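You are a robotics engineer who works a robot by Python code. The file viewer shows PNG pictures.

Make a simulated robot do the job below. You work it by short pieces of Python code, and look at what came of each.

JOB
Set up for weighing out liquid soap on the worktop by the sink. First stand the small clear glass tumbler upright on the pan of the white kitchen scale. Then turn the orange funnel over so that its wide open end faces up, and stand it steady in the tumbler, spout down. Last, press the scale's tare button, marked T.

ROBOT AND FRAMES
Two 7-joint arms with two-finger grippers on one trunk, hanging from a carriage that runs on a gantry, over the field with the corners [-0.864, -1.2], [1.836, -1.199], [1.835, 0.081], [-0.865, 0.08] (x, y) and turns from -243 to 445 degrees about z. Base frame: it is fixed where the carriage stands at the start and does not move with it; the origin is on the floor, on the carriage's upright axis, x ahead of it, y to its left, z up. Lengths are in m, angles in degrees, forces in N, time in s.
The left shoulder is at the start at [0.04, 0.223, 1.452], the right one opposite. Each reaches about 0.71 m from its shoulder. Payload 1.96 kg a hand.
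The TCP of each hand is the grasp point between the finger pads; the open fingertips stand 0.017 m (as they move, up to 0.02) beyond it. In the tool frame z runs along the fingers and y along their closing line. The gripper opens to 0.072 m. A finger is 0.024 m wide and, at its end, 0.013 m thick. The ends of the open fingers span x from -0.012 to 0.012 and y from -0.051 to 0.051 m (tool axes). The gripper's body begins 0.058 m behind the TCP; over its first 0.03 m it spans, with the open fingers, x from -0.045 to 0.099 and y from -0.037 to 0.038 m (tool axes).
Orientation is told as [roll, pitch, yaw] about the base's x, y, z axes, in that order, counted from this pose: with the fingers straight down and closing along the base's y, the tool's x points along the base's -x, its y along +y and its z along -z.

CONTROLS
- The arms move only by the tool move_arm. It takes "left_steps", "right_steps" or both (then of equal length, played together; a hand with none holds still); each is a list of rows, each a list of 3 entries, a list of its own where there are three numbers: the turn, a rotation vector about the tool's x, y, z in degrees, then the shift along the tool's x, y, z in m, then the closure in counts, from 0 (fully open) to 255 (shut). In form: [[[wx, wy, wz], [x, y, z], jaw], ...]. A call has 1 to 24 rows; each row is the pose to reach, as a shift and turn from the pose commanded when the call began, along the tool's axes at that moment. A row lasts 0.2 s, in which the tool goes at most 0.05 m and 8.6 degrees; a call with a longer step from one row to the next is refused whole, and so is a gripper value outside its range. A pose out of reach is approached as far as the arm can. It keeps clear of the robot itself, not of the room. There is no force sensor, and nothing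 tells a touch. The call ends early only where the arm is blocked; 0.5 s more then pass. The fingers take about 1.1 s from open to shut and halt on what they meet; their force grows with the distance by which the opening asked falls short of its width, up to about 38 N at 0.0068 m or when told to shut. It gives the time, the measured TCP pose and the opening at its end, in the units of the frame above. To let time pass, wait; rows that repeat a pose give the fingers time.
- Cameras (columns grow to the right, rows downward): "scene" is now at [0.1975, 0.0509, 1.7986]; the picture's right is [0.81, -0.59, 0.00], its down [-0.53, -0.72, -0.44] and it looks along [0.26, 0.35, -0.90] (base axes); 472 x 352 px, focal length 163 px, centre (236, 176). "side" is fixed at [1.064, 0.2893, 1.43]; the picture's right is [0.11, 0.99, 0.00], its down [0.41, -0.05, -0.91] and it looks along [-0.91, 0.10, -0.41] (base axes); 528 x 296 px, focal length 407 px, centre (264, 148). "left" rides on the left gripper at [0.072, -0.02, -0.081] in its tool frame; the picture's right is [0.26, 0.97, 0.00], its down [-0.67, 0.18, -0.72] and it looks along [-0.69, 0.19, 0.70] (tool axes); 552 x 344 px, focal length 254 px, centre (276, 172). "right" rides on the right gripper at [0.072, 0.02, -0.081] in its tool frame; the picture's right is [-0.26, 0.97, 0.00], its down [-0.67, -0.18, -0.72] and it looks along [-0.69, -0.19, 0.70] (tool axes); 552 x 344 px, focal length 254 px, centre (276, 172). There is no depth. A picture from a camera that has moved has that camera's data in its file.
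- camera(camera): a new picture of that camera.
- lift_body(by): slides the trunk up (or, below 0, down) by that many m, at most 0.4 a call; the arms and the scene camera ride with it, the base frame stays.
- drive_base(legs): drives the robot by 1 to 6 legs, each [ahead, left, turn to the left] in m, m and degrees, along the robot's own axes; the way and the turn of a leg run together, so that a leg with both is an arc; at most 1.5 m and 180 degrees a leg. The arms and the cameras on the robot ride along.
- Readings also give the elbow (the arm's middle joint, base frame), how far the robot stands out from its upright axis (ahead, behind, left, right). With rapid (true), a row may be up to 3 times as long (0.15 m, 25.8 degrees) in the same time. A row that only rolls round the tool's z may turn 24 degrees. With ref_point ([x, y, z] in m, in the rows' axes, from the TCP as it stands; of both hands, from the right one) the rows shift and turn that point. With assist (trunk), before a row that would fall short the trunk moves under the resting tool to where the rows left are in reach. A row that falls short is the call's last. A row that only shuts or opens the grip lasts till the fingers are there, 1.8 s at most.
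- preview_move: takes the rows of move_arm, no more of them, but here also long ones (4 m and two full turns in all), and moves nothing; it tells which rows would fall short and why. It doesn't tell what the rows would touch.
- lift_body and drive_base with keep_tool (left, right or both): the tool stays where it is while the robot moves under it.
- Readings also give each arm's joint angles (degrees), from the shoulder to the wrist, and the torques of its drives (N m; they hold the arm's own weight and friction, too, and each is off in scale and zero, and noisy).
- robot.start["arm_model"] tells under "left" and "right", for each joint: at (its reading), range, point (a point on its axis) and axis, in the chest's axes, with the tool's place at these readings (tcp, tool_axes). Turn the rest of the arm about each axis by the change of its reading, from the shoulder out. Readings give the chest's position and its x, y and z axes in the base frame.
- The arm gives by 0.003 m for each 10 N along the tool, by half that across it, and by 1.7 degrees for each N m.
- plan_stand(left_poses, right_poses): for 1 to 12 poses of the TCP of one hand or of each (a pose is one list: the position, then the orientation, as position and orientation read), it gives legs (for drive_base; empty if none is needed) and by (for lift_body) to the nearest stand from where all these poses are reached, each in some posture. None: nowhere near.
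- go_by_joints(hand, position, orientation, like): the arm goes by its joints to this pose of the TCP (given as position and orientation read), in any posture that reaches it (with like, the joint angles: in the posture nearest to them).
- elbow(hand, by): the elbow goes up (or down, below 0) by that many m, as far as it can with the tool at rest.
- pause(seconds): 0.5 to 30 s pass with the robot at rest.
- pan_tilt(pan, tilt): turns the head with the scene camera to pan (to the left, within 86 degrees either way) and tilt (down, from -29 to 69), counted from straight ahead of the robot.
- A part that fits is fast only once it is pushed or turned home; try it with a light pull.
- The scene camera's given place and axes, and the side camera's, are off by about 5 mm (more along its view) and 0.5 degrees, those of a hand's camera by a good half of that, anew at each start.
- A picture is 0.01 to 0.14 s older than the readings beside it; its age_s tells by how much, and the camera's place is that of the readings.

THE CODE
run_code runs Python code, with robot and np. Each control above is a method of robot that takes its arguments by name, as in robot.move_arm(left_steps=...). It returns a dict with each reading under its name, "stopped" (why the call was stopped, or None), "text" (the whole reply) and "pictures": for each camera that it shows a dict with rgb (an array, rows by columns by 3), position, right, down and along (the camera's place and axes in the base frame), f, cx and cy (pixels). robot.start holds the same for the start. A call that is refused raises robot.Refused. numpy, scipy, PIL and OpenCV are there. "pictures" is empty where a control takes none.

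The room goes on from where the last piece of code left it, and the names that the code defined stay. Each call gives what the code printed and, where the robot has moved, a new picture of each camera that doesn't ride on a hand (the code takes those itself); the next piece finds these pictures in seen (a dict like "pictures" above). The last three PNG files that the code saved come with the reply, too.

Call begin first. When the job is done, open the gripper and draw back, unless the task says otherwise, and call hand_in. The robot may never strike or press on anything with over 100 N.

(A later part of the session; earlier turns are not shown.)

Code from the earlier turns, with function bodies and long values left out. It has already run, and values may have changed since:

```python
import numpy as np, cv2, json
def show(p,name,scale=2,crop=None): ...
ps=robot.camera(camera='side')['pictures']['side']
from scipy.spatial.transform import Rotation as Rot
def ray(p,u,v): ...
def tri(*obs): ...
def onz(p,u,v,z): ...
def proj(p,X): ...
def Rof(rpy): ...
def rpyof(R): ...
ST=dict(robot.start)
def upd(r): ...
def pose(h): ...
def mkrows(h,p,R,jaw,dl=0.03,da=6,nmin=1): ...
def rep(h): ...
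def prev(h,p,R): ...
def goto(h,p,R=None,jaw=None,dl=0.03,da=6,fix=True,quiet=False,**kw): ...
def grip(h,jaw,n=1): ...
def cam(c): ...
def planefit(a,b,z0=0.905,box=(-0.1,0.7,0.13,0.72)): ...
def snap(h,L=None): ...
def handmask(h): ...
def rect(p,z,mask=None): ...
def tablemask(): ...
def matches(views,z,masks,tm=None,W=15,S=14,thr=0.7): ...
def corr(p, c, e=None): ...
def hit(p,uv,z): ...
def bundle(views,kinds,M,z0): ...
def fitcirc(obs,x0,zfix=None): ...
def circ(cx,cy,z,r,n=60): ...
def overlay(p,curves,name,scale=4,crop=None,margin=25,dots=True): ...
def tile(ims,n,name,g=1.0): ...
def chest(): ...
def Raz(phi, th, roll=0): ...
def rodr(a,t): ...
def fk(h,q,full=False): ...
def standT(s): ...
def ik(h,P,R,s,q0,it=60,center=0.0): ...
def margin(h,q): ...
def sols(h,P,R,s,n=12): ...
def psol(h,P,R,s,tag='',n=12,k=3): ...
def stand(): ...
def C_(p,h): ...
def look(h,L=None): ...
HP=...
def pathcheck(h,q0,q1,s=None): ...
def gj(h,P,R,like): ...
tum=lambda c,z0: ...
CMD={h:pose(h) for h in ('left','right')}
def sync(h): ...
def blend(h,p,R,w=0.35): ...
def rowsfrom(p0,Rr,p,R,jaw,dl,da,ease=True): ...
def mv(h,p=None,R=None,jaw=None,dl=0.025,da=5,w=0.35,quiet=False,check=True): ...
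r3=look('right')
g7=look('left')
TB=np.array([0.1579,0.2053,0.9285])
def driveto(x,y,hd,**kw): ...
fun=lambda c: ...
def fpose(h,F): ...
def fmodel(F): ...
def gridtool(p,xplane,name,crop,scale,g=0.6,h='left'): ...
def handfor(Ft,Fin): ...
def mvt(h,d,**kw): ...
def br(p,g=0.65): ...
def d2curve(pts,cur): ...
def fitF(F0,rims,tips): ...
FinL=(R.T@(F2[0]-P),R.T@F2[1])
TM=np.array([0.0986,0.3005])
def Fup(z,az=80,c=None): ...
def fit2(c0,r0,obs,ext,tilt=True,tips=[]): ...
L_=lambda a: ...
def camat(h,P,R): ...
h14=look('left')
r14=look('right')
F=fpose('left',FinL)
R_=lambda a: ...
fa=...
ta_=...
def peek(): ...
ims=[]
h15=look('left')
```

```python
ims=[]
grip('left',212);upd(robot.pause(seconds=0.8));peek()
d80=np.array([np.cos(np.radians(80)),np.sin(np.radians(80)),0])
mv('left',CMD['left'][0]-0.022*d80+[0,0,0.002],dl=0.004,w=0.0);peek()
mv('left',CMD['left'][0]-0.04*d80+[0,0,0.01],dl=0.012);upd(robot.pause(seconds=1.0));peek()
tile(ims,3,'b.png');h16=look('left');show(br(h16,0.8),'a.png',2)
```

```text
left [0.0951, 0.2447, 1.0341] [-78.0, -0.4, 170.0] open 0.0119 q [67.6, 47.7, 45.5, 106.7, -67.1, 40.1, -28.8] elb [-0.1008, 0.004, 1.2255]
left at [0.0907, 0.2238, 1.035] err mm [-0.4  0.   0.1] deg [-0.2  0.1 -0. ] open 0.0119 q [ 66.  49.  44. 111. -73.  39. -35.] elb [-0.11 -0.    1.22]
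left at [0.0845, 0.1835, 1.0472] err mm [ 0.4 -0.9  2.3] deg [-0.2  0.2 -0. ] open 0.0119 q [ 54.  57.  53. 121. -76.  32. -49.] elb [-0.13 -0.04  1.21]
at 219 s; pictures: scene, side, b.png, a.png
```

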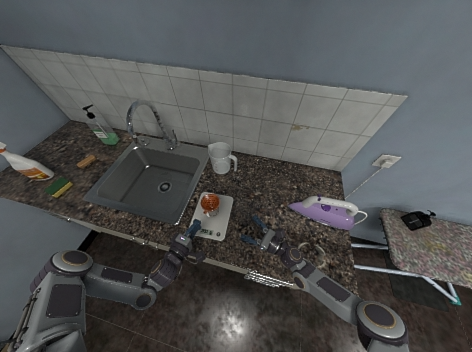

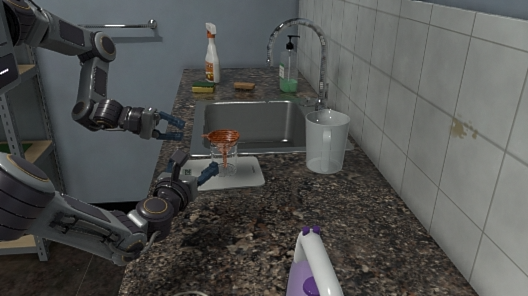

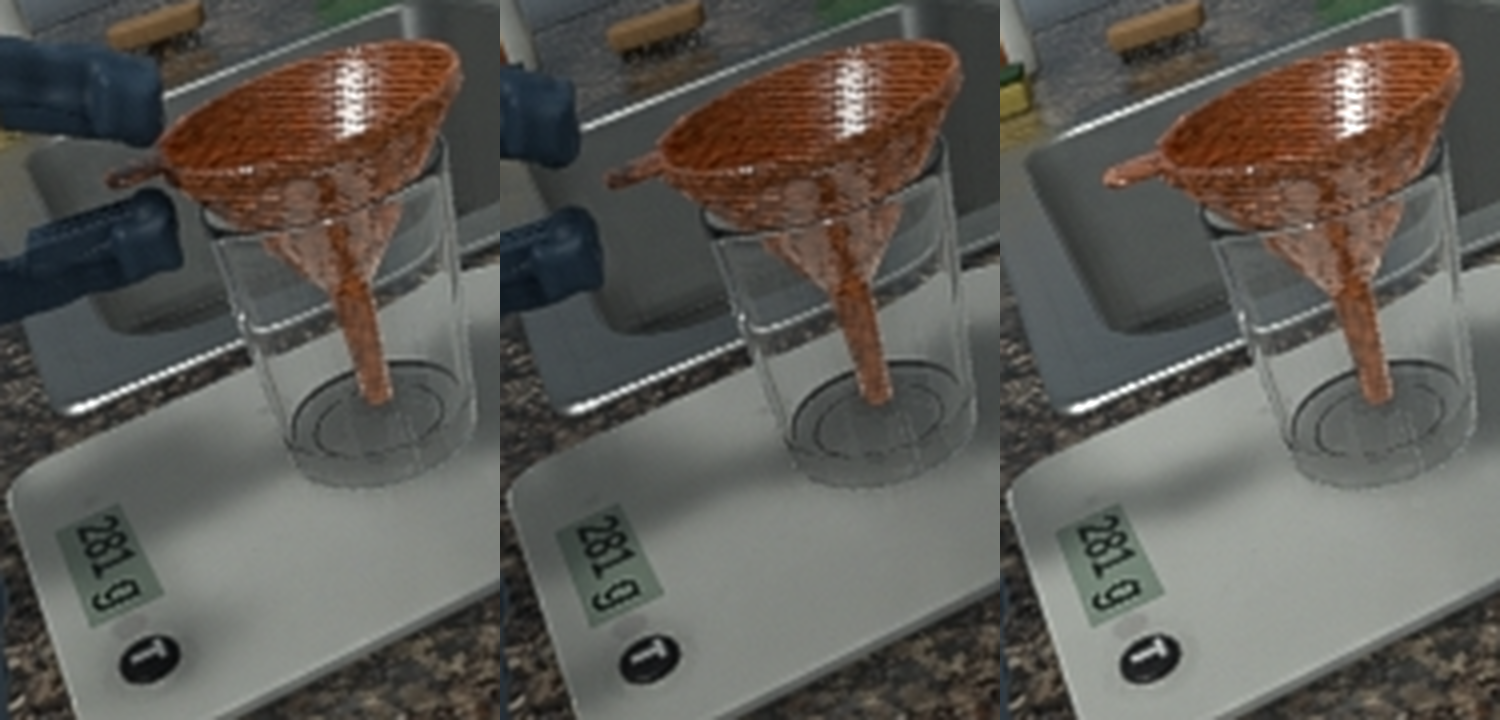

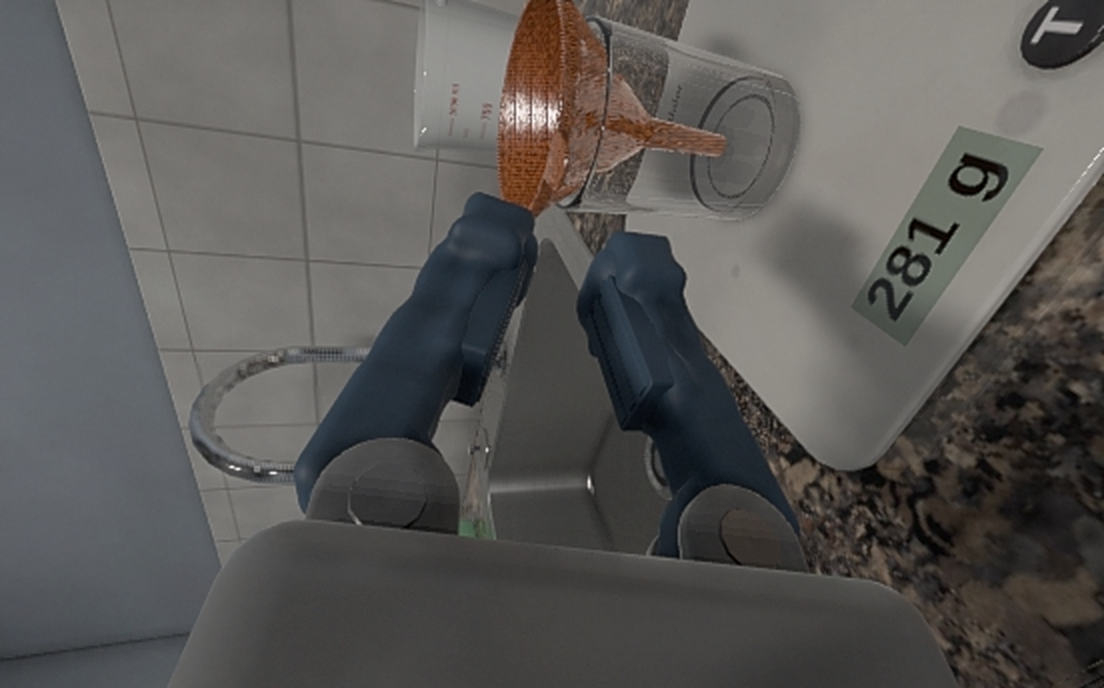

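```python
print('T',tri((g7,659/2,408/2),(r14,195+287/6,15+1015/6),(h16,1058/2,24/2),(r3,592/2,290/2)))
mv('left',[0.02,0.19,1.06],Raz(80,10,60),dl=0.02)
mv('left',[0.0,0.17,1.06],Raz(60,5,0),da=7)
mv('left',[0.03,0.14,1.02],Raz(45,0,0),jaw=0)
h17=look('left');show(h17,'a.png',2)
az=155;dh=np.array([np.cos(np.radians(az)),np.sin(np.radians(az)),0])
for sg in (1,-1):
    Rb=Rot.from_rotvec(dh*sg*22,degrees=True).as_matrix()@Raz(az,48)
    dn=Rb.T@[0,0,-1];cn=np.array([-0.0112,0.0145*np.sign(dn[1]),0.0187])
    Pb=TB-Rb@cn
    W=Pb+HP@Rb.T
    print(sg,dn.round(2),'min dist to funnel axis',np.linalg.norm(W[:,:2]-TM,axis=1).round(3),W[:,2].round(3))
    print(prev('right',Pb+[0,0,0.03],Rb)['text'], ik('right',Pb,Rb,stand(),ST['right_joint angles'],center=0.2)[0].round(0))
```

```text
T (array([0.1581, 0.2055, 0.9294]), [0.0013, 0.0011, 0.0014, 0.0008])
left at [0.0199, 0.1891, 1.0587] err mm [-0.1 -0.9 -1.3] deg [-0.2  0.2  0.1] open 0.0119 q [ 56.  72.  57. 120. -64.  22.  -6.] elb [-0.17 -0.09  1.24]
left at [0.0004, 0.17, 1.0613] err mm [0.4 0.  1.3] deg [ 0.2  0.1 -0.2] open 0.0119 q [ 59.  81.  55. 109. -54. -10.  66.] elb [-0.18 -0.12  1.27]
left at [0.0311, 0.1409, 1.0203] err mm [1.1 0.9 0.3] deg [-0.1  0.2  0.2] open 0.0717 q [ 50.  69.  52.  94. -67. -26.  71.] elb [-0.16 -0.08  1.23]
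1 [-0.62  0.37  0.69] min dist to funnel axis [0.088 0.147 0.064 0.089 0.094 0.173 0.196 0.198 0.215] [0.921 0.959 1.04  1.07  1.095 0.952 0.98  0.986 1.073]
every row is in reach [ 74.  -5.  62.  58.  15. -15. 106.]
-1 [-0.62 -0.37  0.69] min dist to funnel axis [0.085 0.129 0.087 0.148 0.147 0.172 0.195 0.203 0.238] [0.959 0.921 1.07  1.04  1.095 0.98  0.952 0.986 1.073]
every row is in reach [70. -4. 67. 73. 18. 35. 75.]
at 226 s; pictures: scene, side, a.png
```

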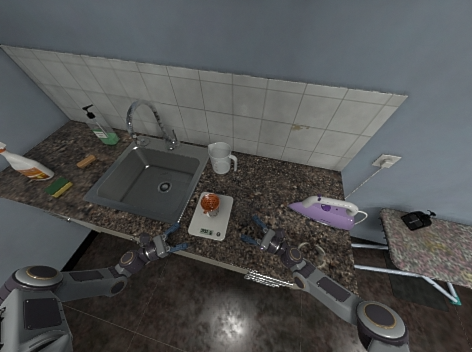

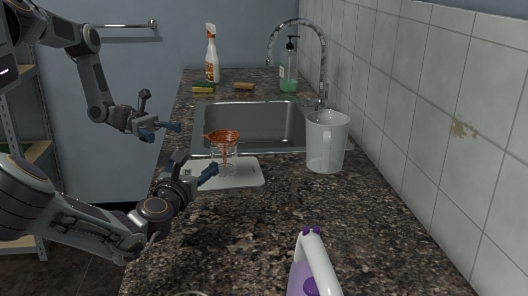

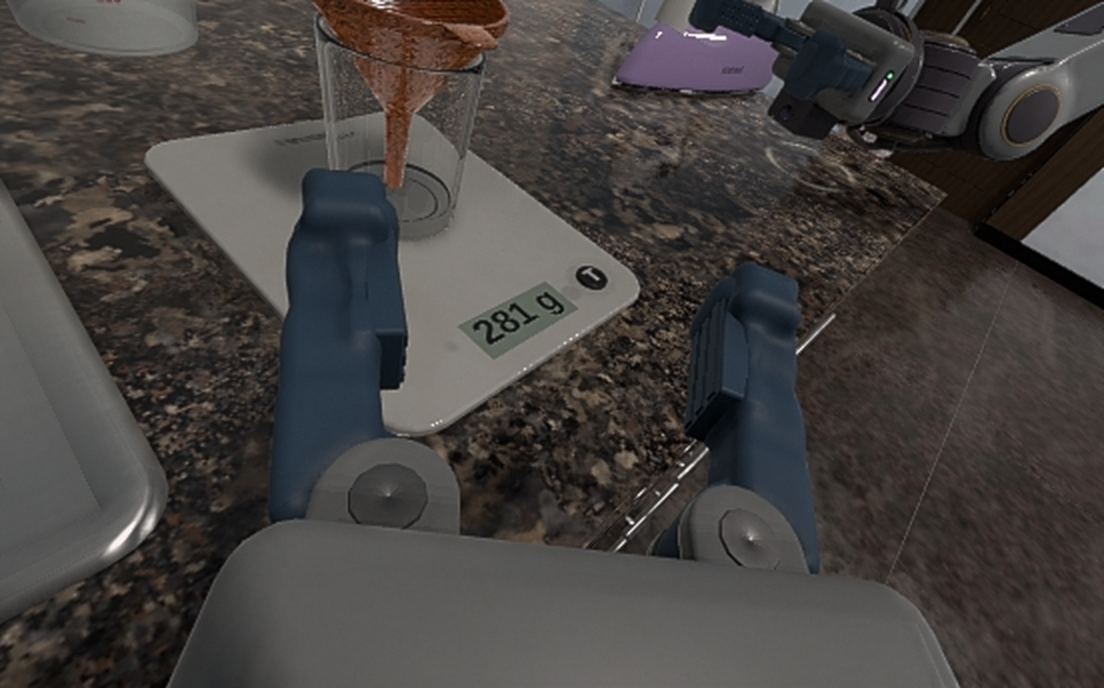

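```python
TB=np.array([0.1581,0.2055,0.9294])
grip('right',255)
mv('right',Pb+[0.06,-0.01,0.06],Rb,dl=0.02)
mv('right',Pb+[0,0,0.035],Rb,dl=0.012,w=0.25)
mv('right',Pb+[0,0,0.012],Rb,dl=0.006,w=0.25)
h18=look('left');r18=look('right');P,R=pose('right');tip=P+R@cn;print(tip)
overlay(br(h18,0.7),[TB[None],tip[None]],'a.png',8,crop=(240,70,360,170));overlay(br(r18,0.7),[TB[None],tip[None]],'b.png',4,crop=(150,60,400,260))
```

```text
right [0.2901, 0.2316, 1.04] [-176.9, 85.0, 163.1] open 0.0 q [58.6, 26.3, 64.3, 72.7, -44.2, -24.2, 75.0] elb [0.61, 0.0395, 1.1747]
right at [0.2257, 0.2013, 1.0132] err mm [ 1.7  2.8 -0.6] deg [0.2 0.  0.1] open 0.0 q [85.  9. 64. 98. 24. 38. 88.] elb [0.54 0.09 1.28]
right at [0.1626, 0.2069, 0.989] err mm [-1.4 -1.6  0.2] deg [ 0.3 -0.1  0. ] open 0.0 q [79. -5. 64. 80. 24. 35. 86.] elb [0.47 0.08 1.25]
right at [0.1642, 0.2076, 0.9651] err mm [ 0.2 -0.9 -0.7] deg [-0.2 -0.2 -0.1] open 0.0 q [76. -6. 62. 75. 20. 34. 84.] elb [0.47 0.08 1.24]
[0.15820115 0.20436659 0.93982276]
a.png crop (240, 70, 360, 170) scale 8
b.png crop (150, 60, 400, 260) scale 4
at 234 s; pictures: scene, side, a.png, b.png
```

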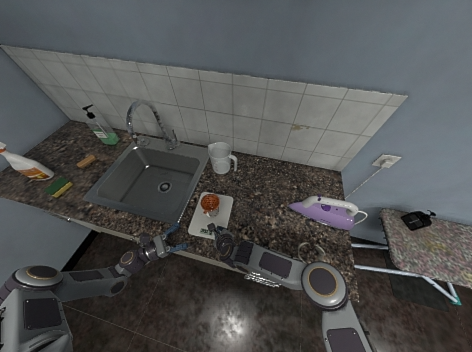

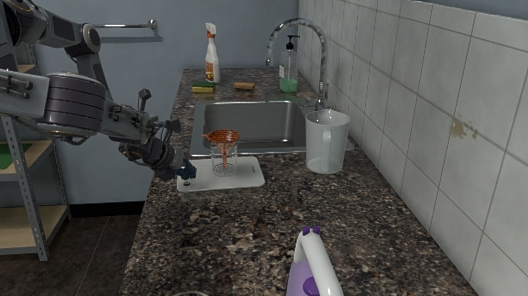

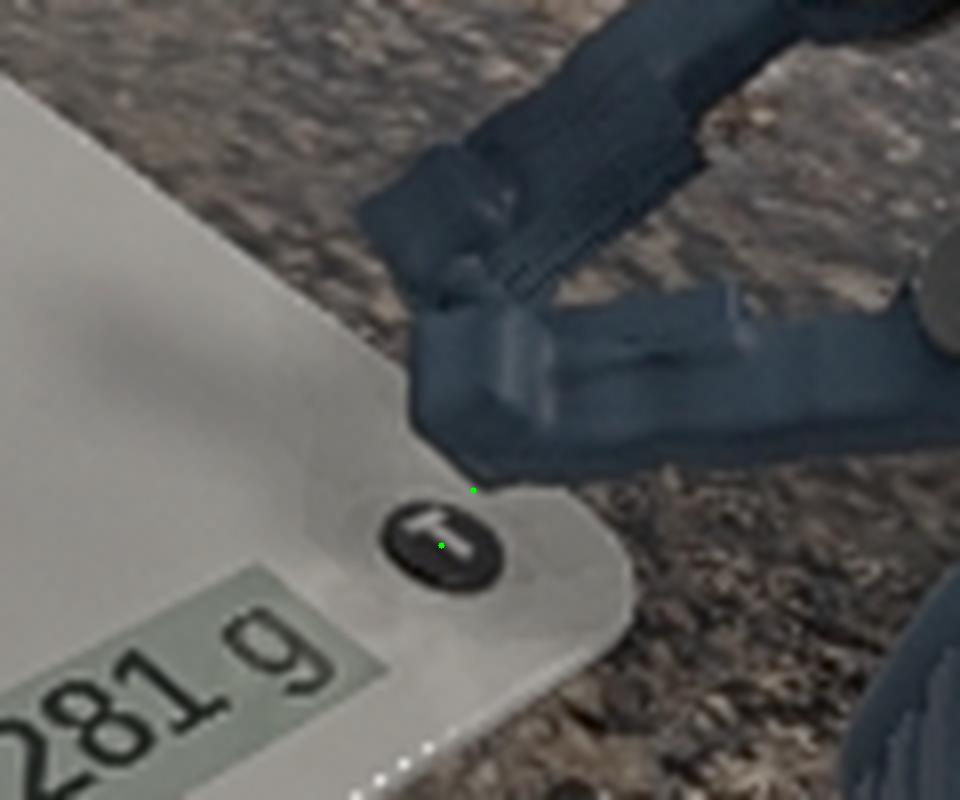

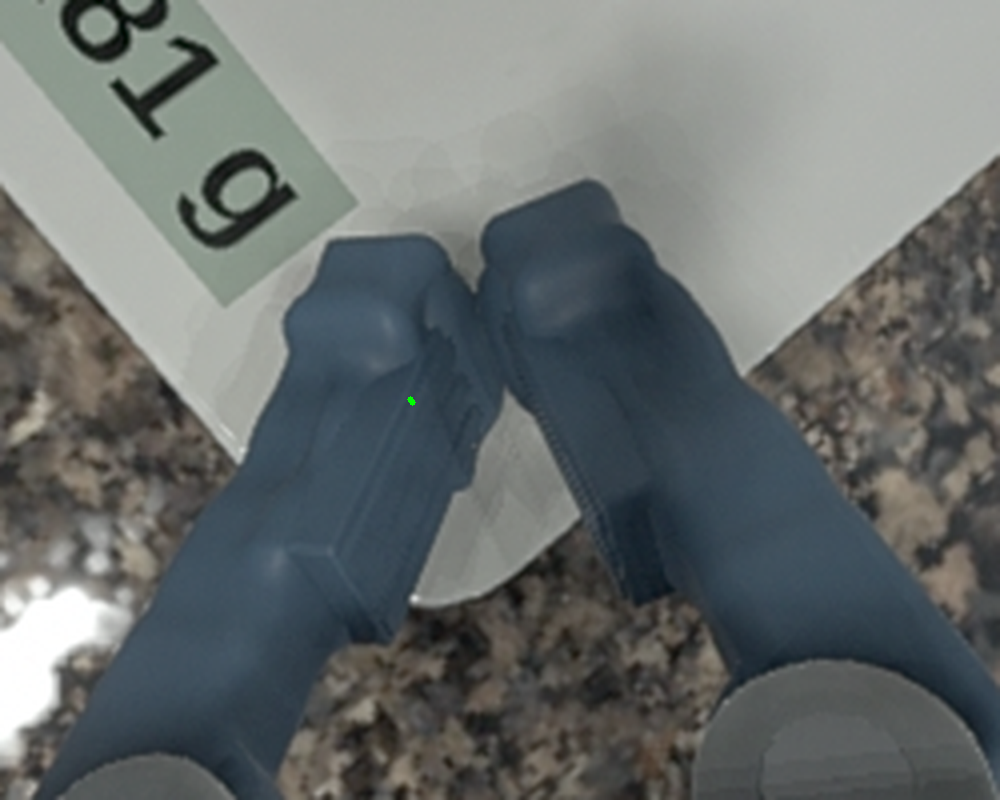

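```python
mv('right',Pb+[-0.0005,0.0005,0.004],Rb,dl=0.004,w=0.2)
h19=look('left')
def tap(depth,hold=2):
    p,R=CMD['right'];tz=(p+R@cn)[2];D=tz-(TB[2]-depth);dn=R.T@np.array([0,0,-1.])
    fr=[0.45,0.75,1.0]+[1.0]*hold+[0.5,0,0]
    r=upd(robot.move_arm(right_steps=[[[0,0,0],(dn*D*a).tolist(),255] for a in fr]));print('D',round(D,4),r['stopped']);rep('right')
tap(0.0025)
h20=look('left');upd(robot.pause(seconds=1.5));h21=look('left')
tile([cv2.resize(br(g,0.7)['rgb'][90:190,220:340],None,fx=4,fy=4,interpolation=cv2.INTER_LANCZOS4) for g in (h19,h20,h21)],3,'a.png')
```

```text
right at [0.1614, 0.2095, 0.9583] err mm [-2.1  0.5  0.5] deg [-0.2 -0.2 -0.2] open 0.0 q [75. -7. 61. 73. 19. 33. 84.] elb [0.46 0.08 1.23]
D 0.0057 None
right [0.1621, 0.208, 0.956] [28.3, 38.1, -6.6] open 0.0 q [74.7, -7.2, 60.7, 73.1, 18.4, 32.9, 83.6] elb [0.4643, 0.0799, 1.2314]
at 238 s; pictures: scene, side, a.png
```

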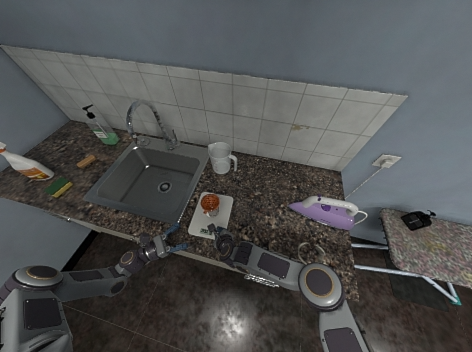

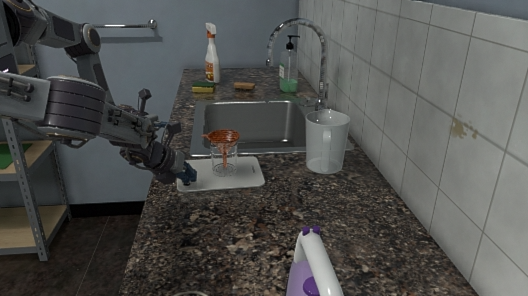

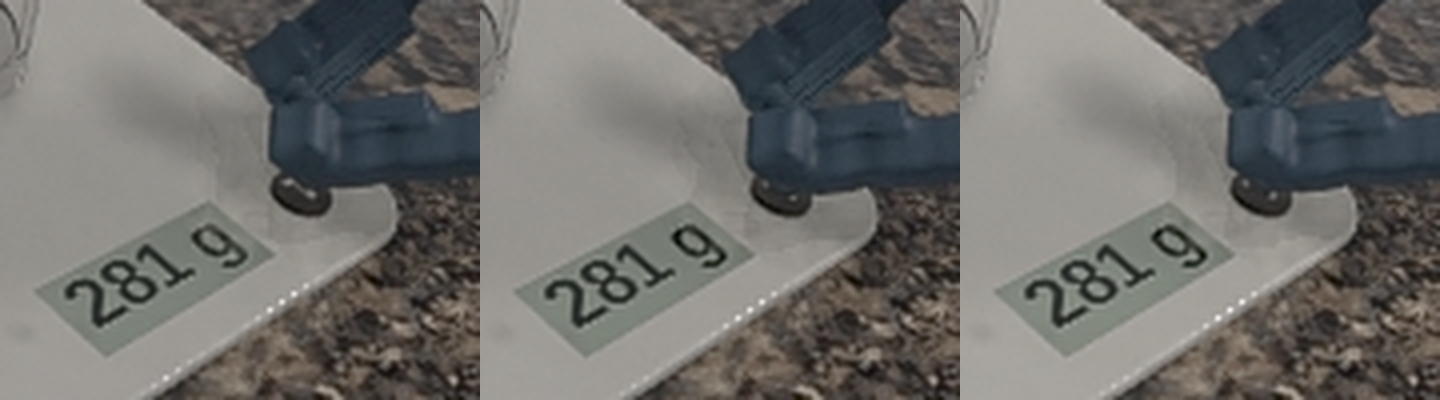

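```python
def press(depth):
    p,R=CMD['right'];tz=(p+R@cn)[2];D=tz-(TB[2]-depth);dn=R.T@np.array([0,0,-1.])
    t0=ST['right_joint torques']
    r=upd(robot.move_arm(right_steps=[[[0,0,0],(dn*D*a).tolist(),255] for a in (0.45,0.75,1.0)]))
    print('D',round(D,4),r['stopped'],r['clock'],'tip',(pose('right')[0]+pose('right')[1]@cn).round(4),'dT',np.round(np.array(ST['right_joint torques'])-t0,2))
    g=look('left')
    r=upd(robot.move_arm(right_steps=[[[0,0,0],(-dn*D*a).tolist(),255] for a in (0.6,1.0)]));print(r['clock'])
    return g
mv('right',CMD['right'][0]+[0,0.001,0.002],w=0.0)
h19=press(0.004)
h20=look('left');upd(robot.pause(seconds=1.5));h21=look('left')
tile([cv2.resize(br(g,0.7)['rgb'][90:190,220:340],None,fx=4,fy=4,interpolation=cv2.INTER_LANCZOS4) for g in (h19,h20,h21)],3,'a.png')
```

```text
right at [0.1627, 0.2093, 0.958] err mm [-0.4 -0.8 -1.9] deg [-0.2 -0.2 -0.1] open 0.0 q [75. -7. 61. 73. 19. 33. 84.] elb [0.47 0.08 1.24]
D 0.0092 None 239.5 tip [0.1572 0.2072 0.9253] dT [-0.93 -1.43 -0.65 -0.63 -0.18 -0.03 -0.06]
240.3
at 242 s; pictures: scene, side, a.png
```

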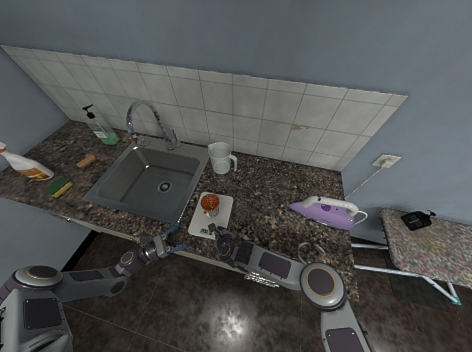

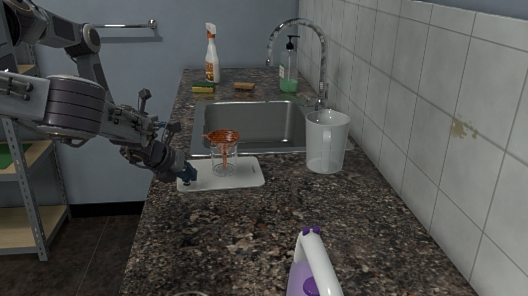

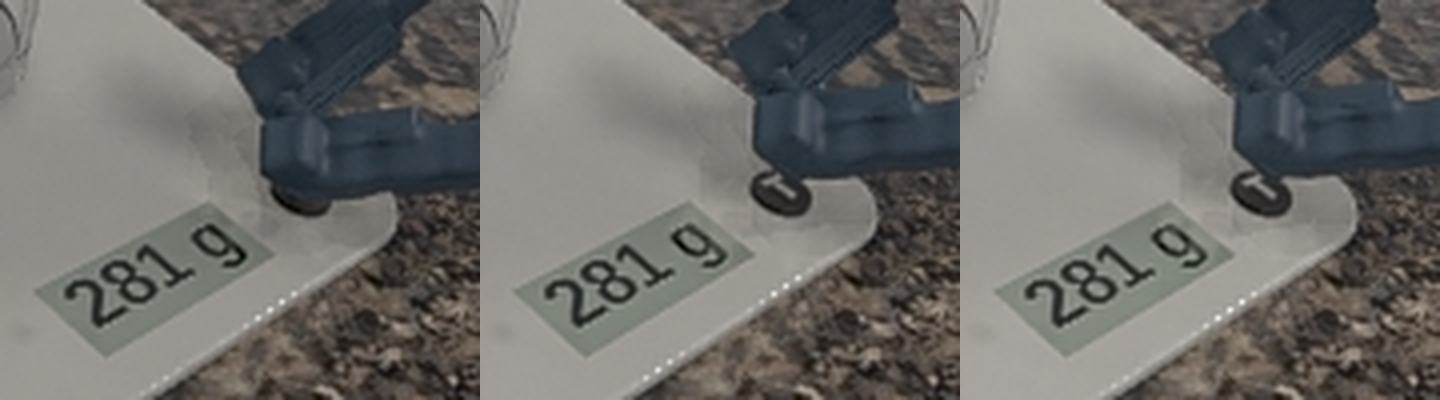

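```python
h22=press(0.0055)
h20=look('left');upd(robot.pause(seconds=1.5));h21=look('left')
tile([cv2.resize(br(g,0.6)['rgb'][105:175,245:335],None,fx=8,fy=8,interpolation=cv2.INTER_LANCZOS4) for g in (h19,h22,h20,h21)],2,'a.png')
```

```text
D 0.0107 None 242.9 tip [0.1583 0.2057 0.9244] dT [-1.04 -0.6  -0.5   0.04  0.1  -0.15 -0.06]
243.8
at 245 s; pictures: scene, side, a.png
```

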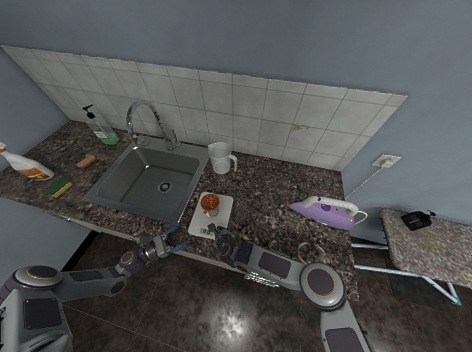

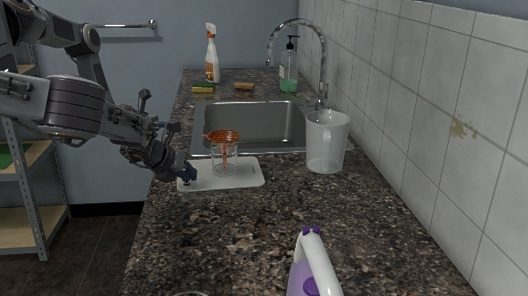

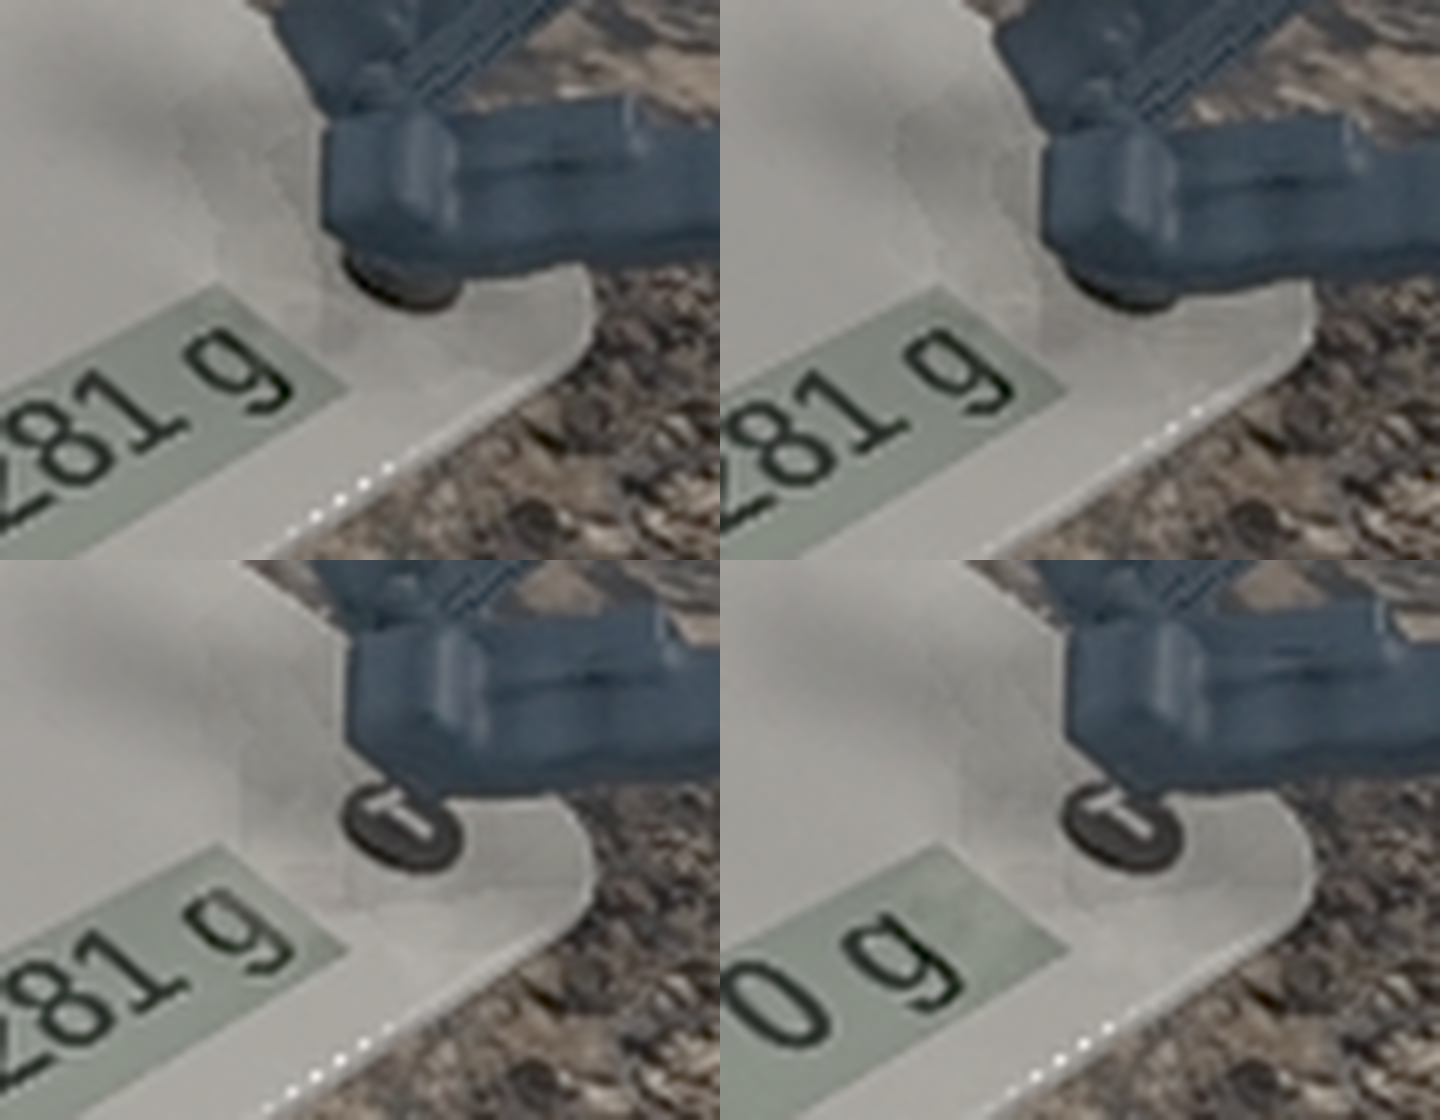

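```python
mv('right',CMD['right'][0]+[0.03,-0.01,0.04],dl=0.012)
mv('right',[0.30,0.22,1.07],Raz(155,5),dl=0.02)
grip('right',0)
upd(robot.pause(seconds=5))
hf=look('left');rf=look('right')
show(hf,'a.png',2);overlay(rf,[circ(*TM,1.0335,.042,24),circ(*TM,.927,.03,24)],'b.png',4,crop=(170,0,400,240))
```

```text
right at [0.1929, 0.1992, 0.9983] err mm [-0.2 -0.9 -1.6] deg [-0.2 -0.2  0. ] open 0.0 q [81.  2. 64. 90. 24. 38. 88.] elb [0.51 0.09 1.26]
right at [0.2994, 0.2204, 1.0703] err mm [-0.6  0.4  0.3] deg [-0.  0. -0.] open 0.0 q [ 73.  35.  56.  96. -36.  -5.  72.] elb [0.65 0.05 1.23]
right [0.2994, 0.2204, 1.0703] [-0.5, 85.1, -25.4] open 0.0716 q [73.1, 35.1, 56.2, 95.8, -35.6, -5.3, 71.7] elb [0.6531, 0.0466, 1.2326]
b.png crop (170, 0, 400, 240) scale 4
at 256 s; pictures: scene, side, a.png, b.png
```

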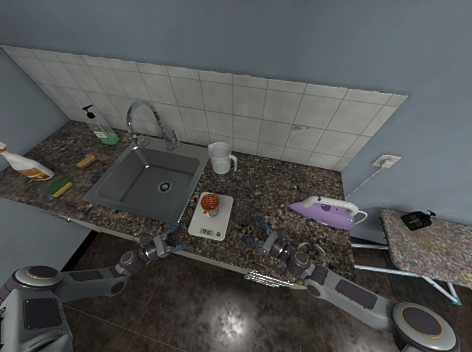

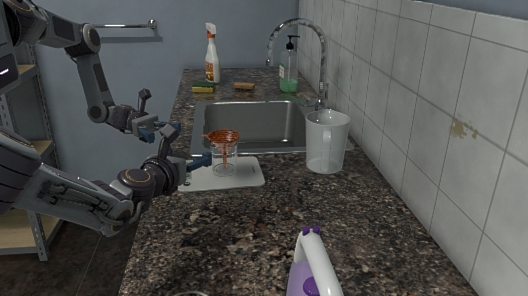

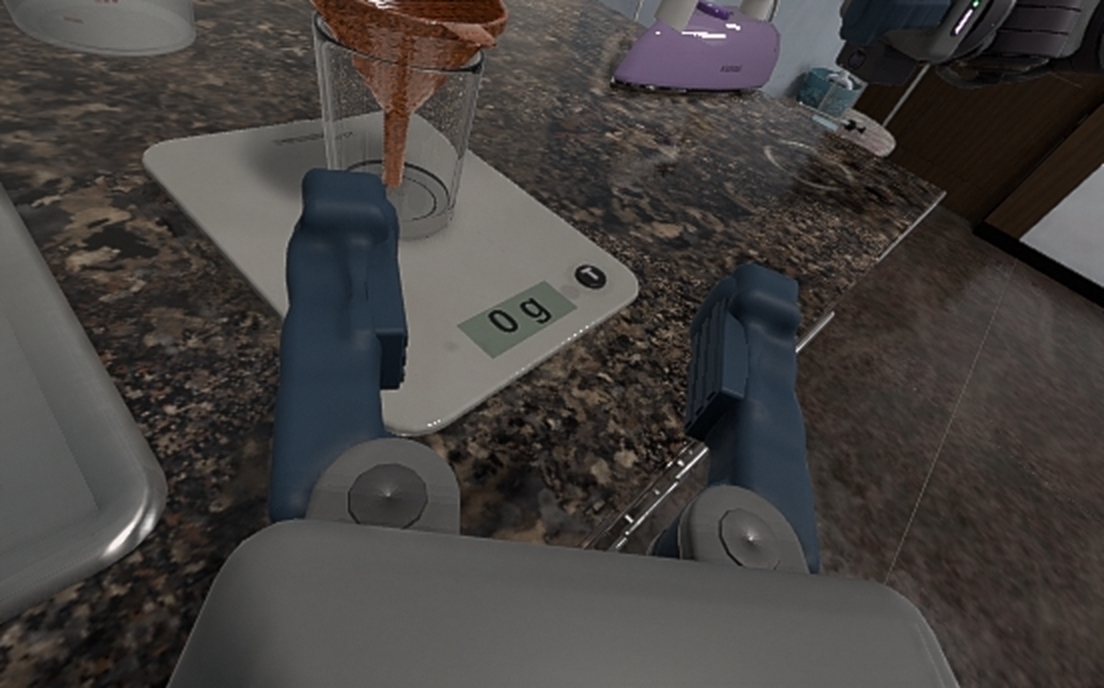

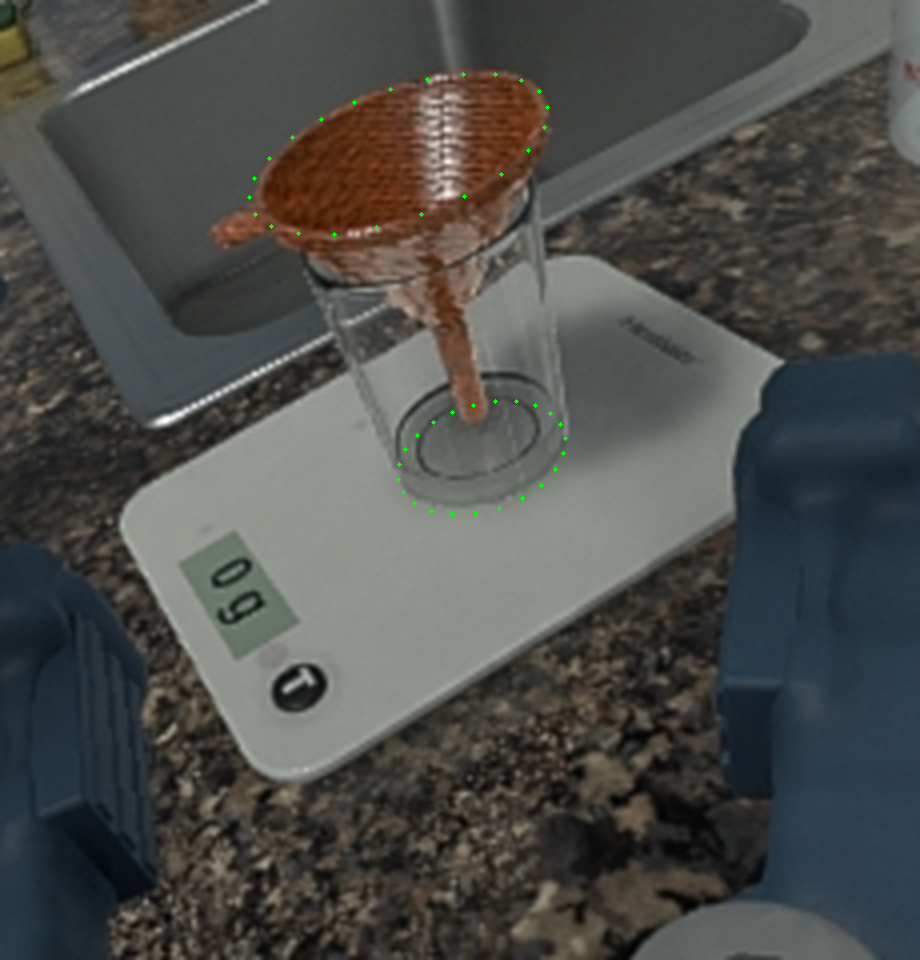

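```python
upd(robot.pause(seconds=12))
hf2=look('left');rf2=look('right')
tile([cv2.resize(g['rgb'][0:210,195:335],None,fx=4,fy=4,interpolation=cv2.INTER_LANCZOS4) for g in (rf,rf2)],2,'a.png')
upd(robot.lift_body(by=0.14))
r=upd(robot.drive_base(legs=[[-0.2,0,0]]));print(r['stopped']);rep('left');rep('right')
upd(robot.pause(seconds=2))
sf=cam('side')
tile([cv2.resize(g['rgb'][10:296,130:470],None,fx=2.3,fy=2.3,interpolation=cv2.INTER_LANCZOS4) for g in (ps,sf)],2,'b.png')
show(look('left'),'c.png',2)
```

```text
None
left [0.0299, -0.0577, 1.1595] [-14.0, 89.7, -149.0] open 0.0717 q [48.4, 69.1, 54.3, 93.2, -66.2, -26.5, 70.9] elb [-0.1609, -0.2852, 1.3672]
right [0.3012, 0.0218, 1.2095] [-0.6, 85.0, -25.6] open 0.0716 q [72.9, 34.8, 55.9, 95.4, -35.9, -5.4, 71.8] elb [0.6519, -0.1523, 1.3727]
at 274 s; pictures: scene, side, a.png, b.png, c.png
```

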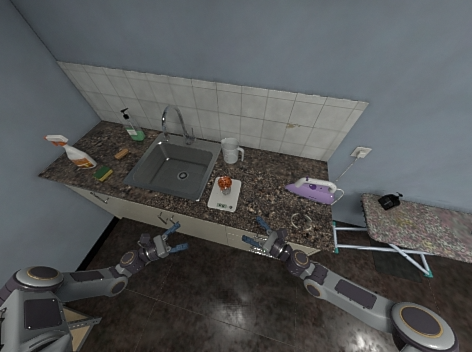

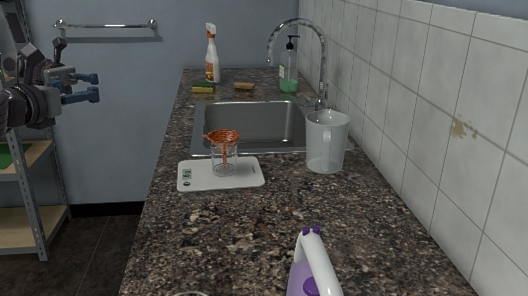

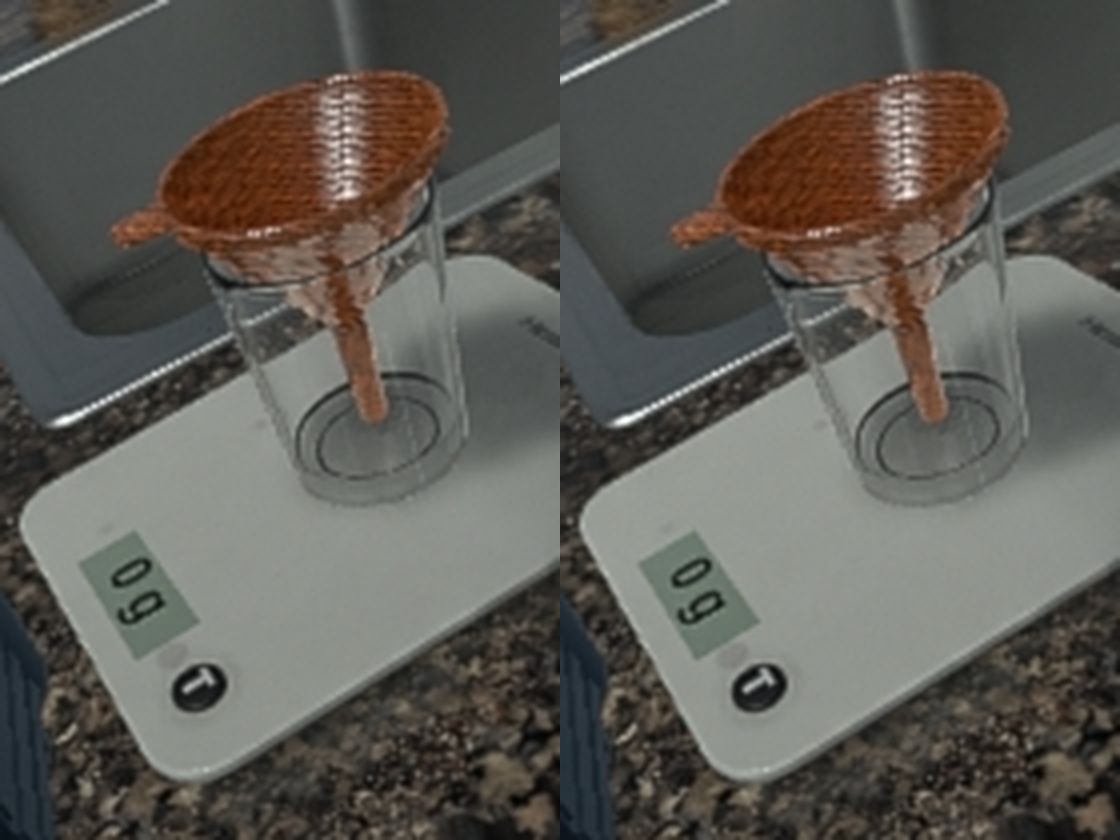

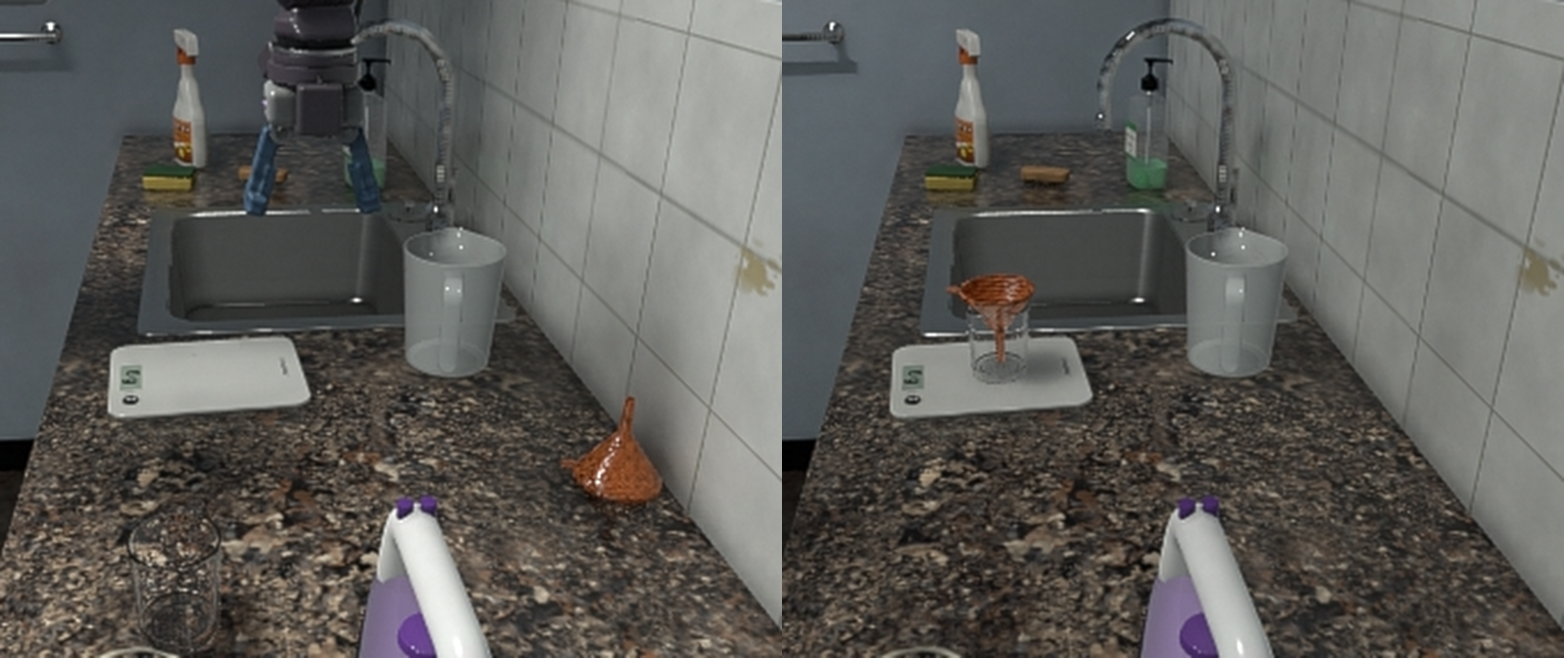

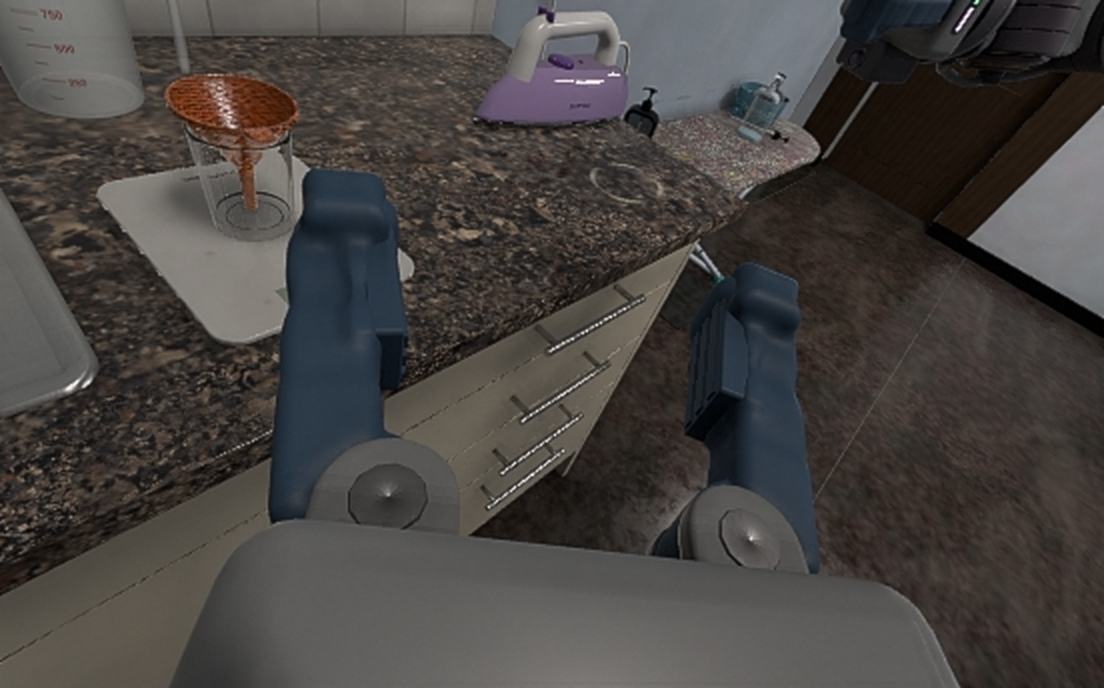

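Request:
hand_in()

```text
Handed in.
```

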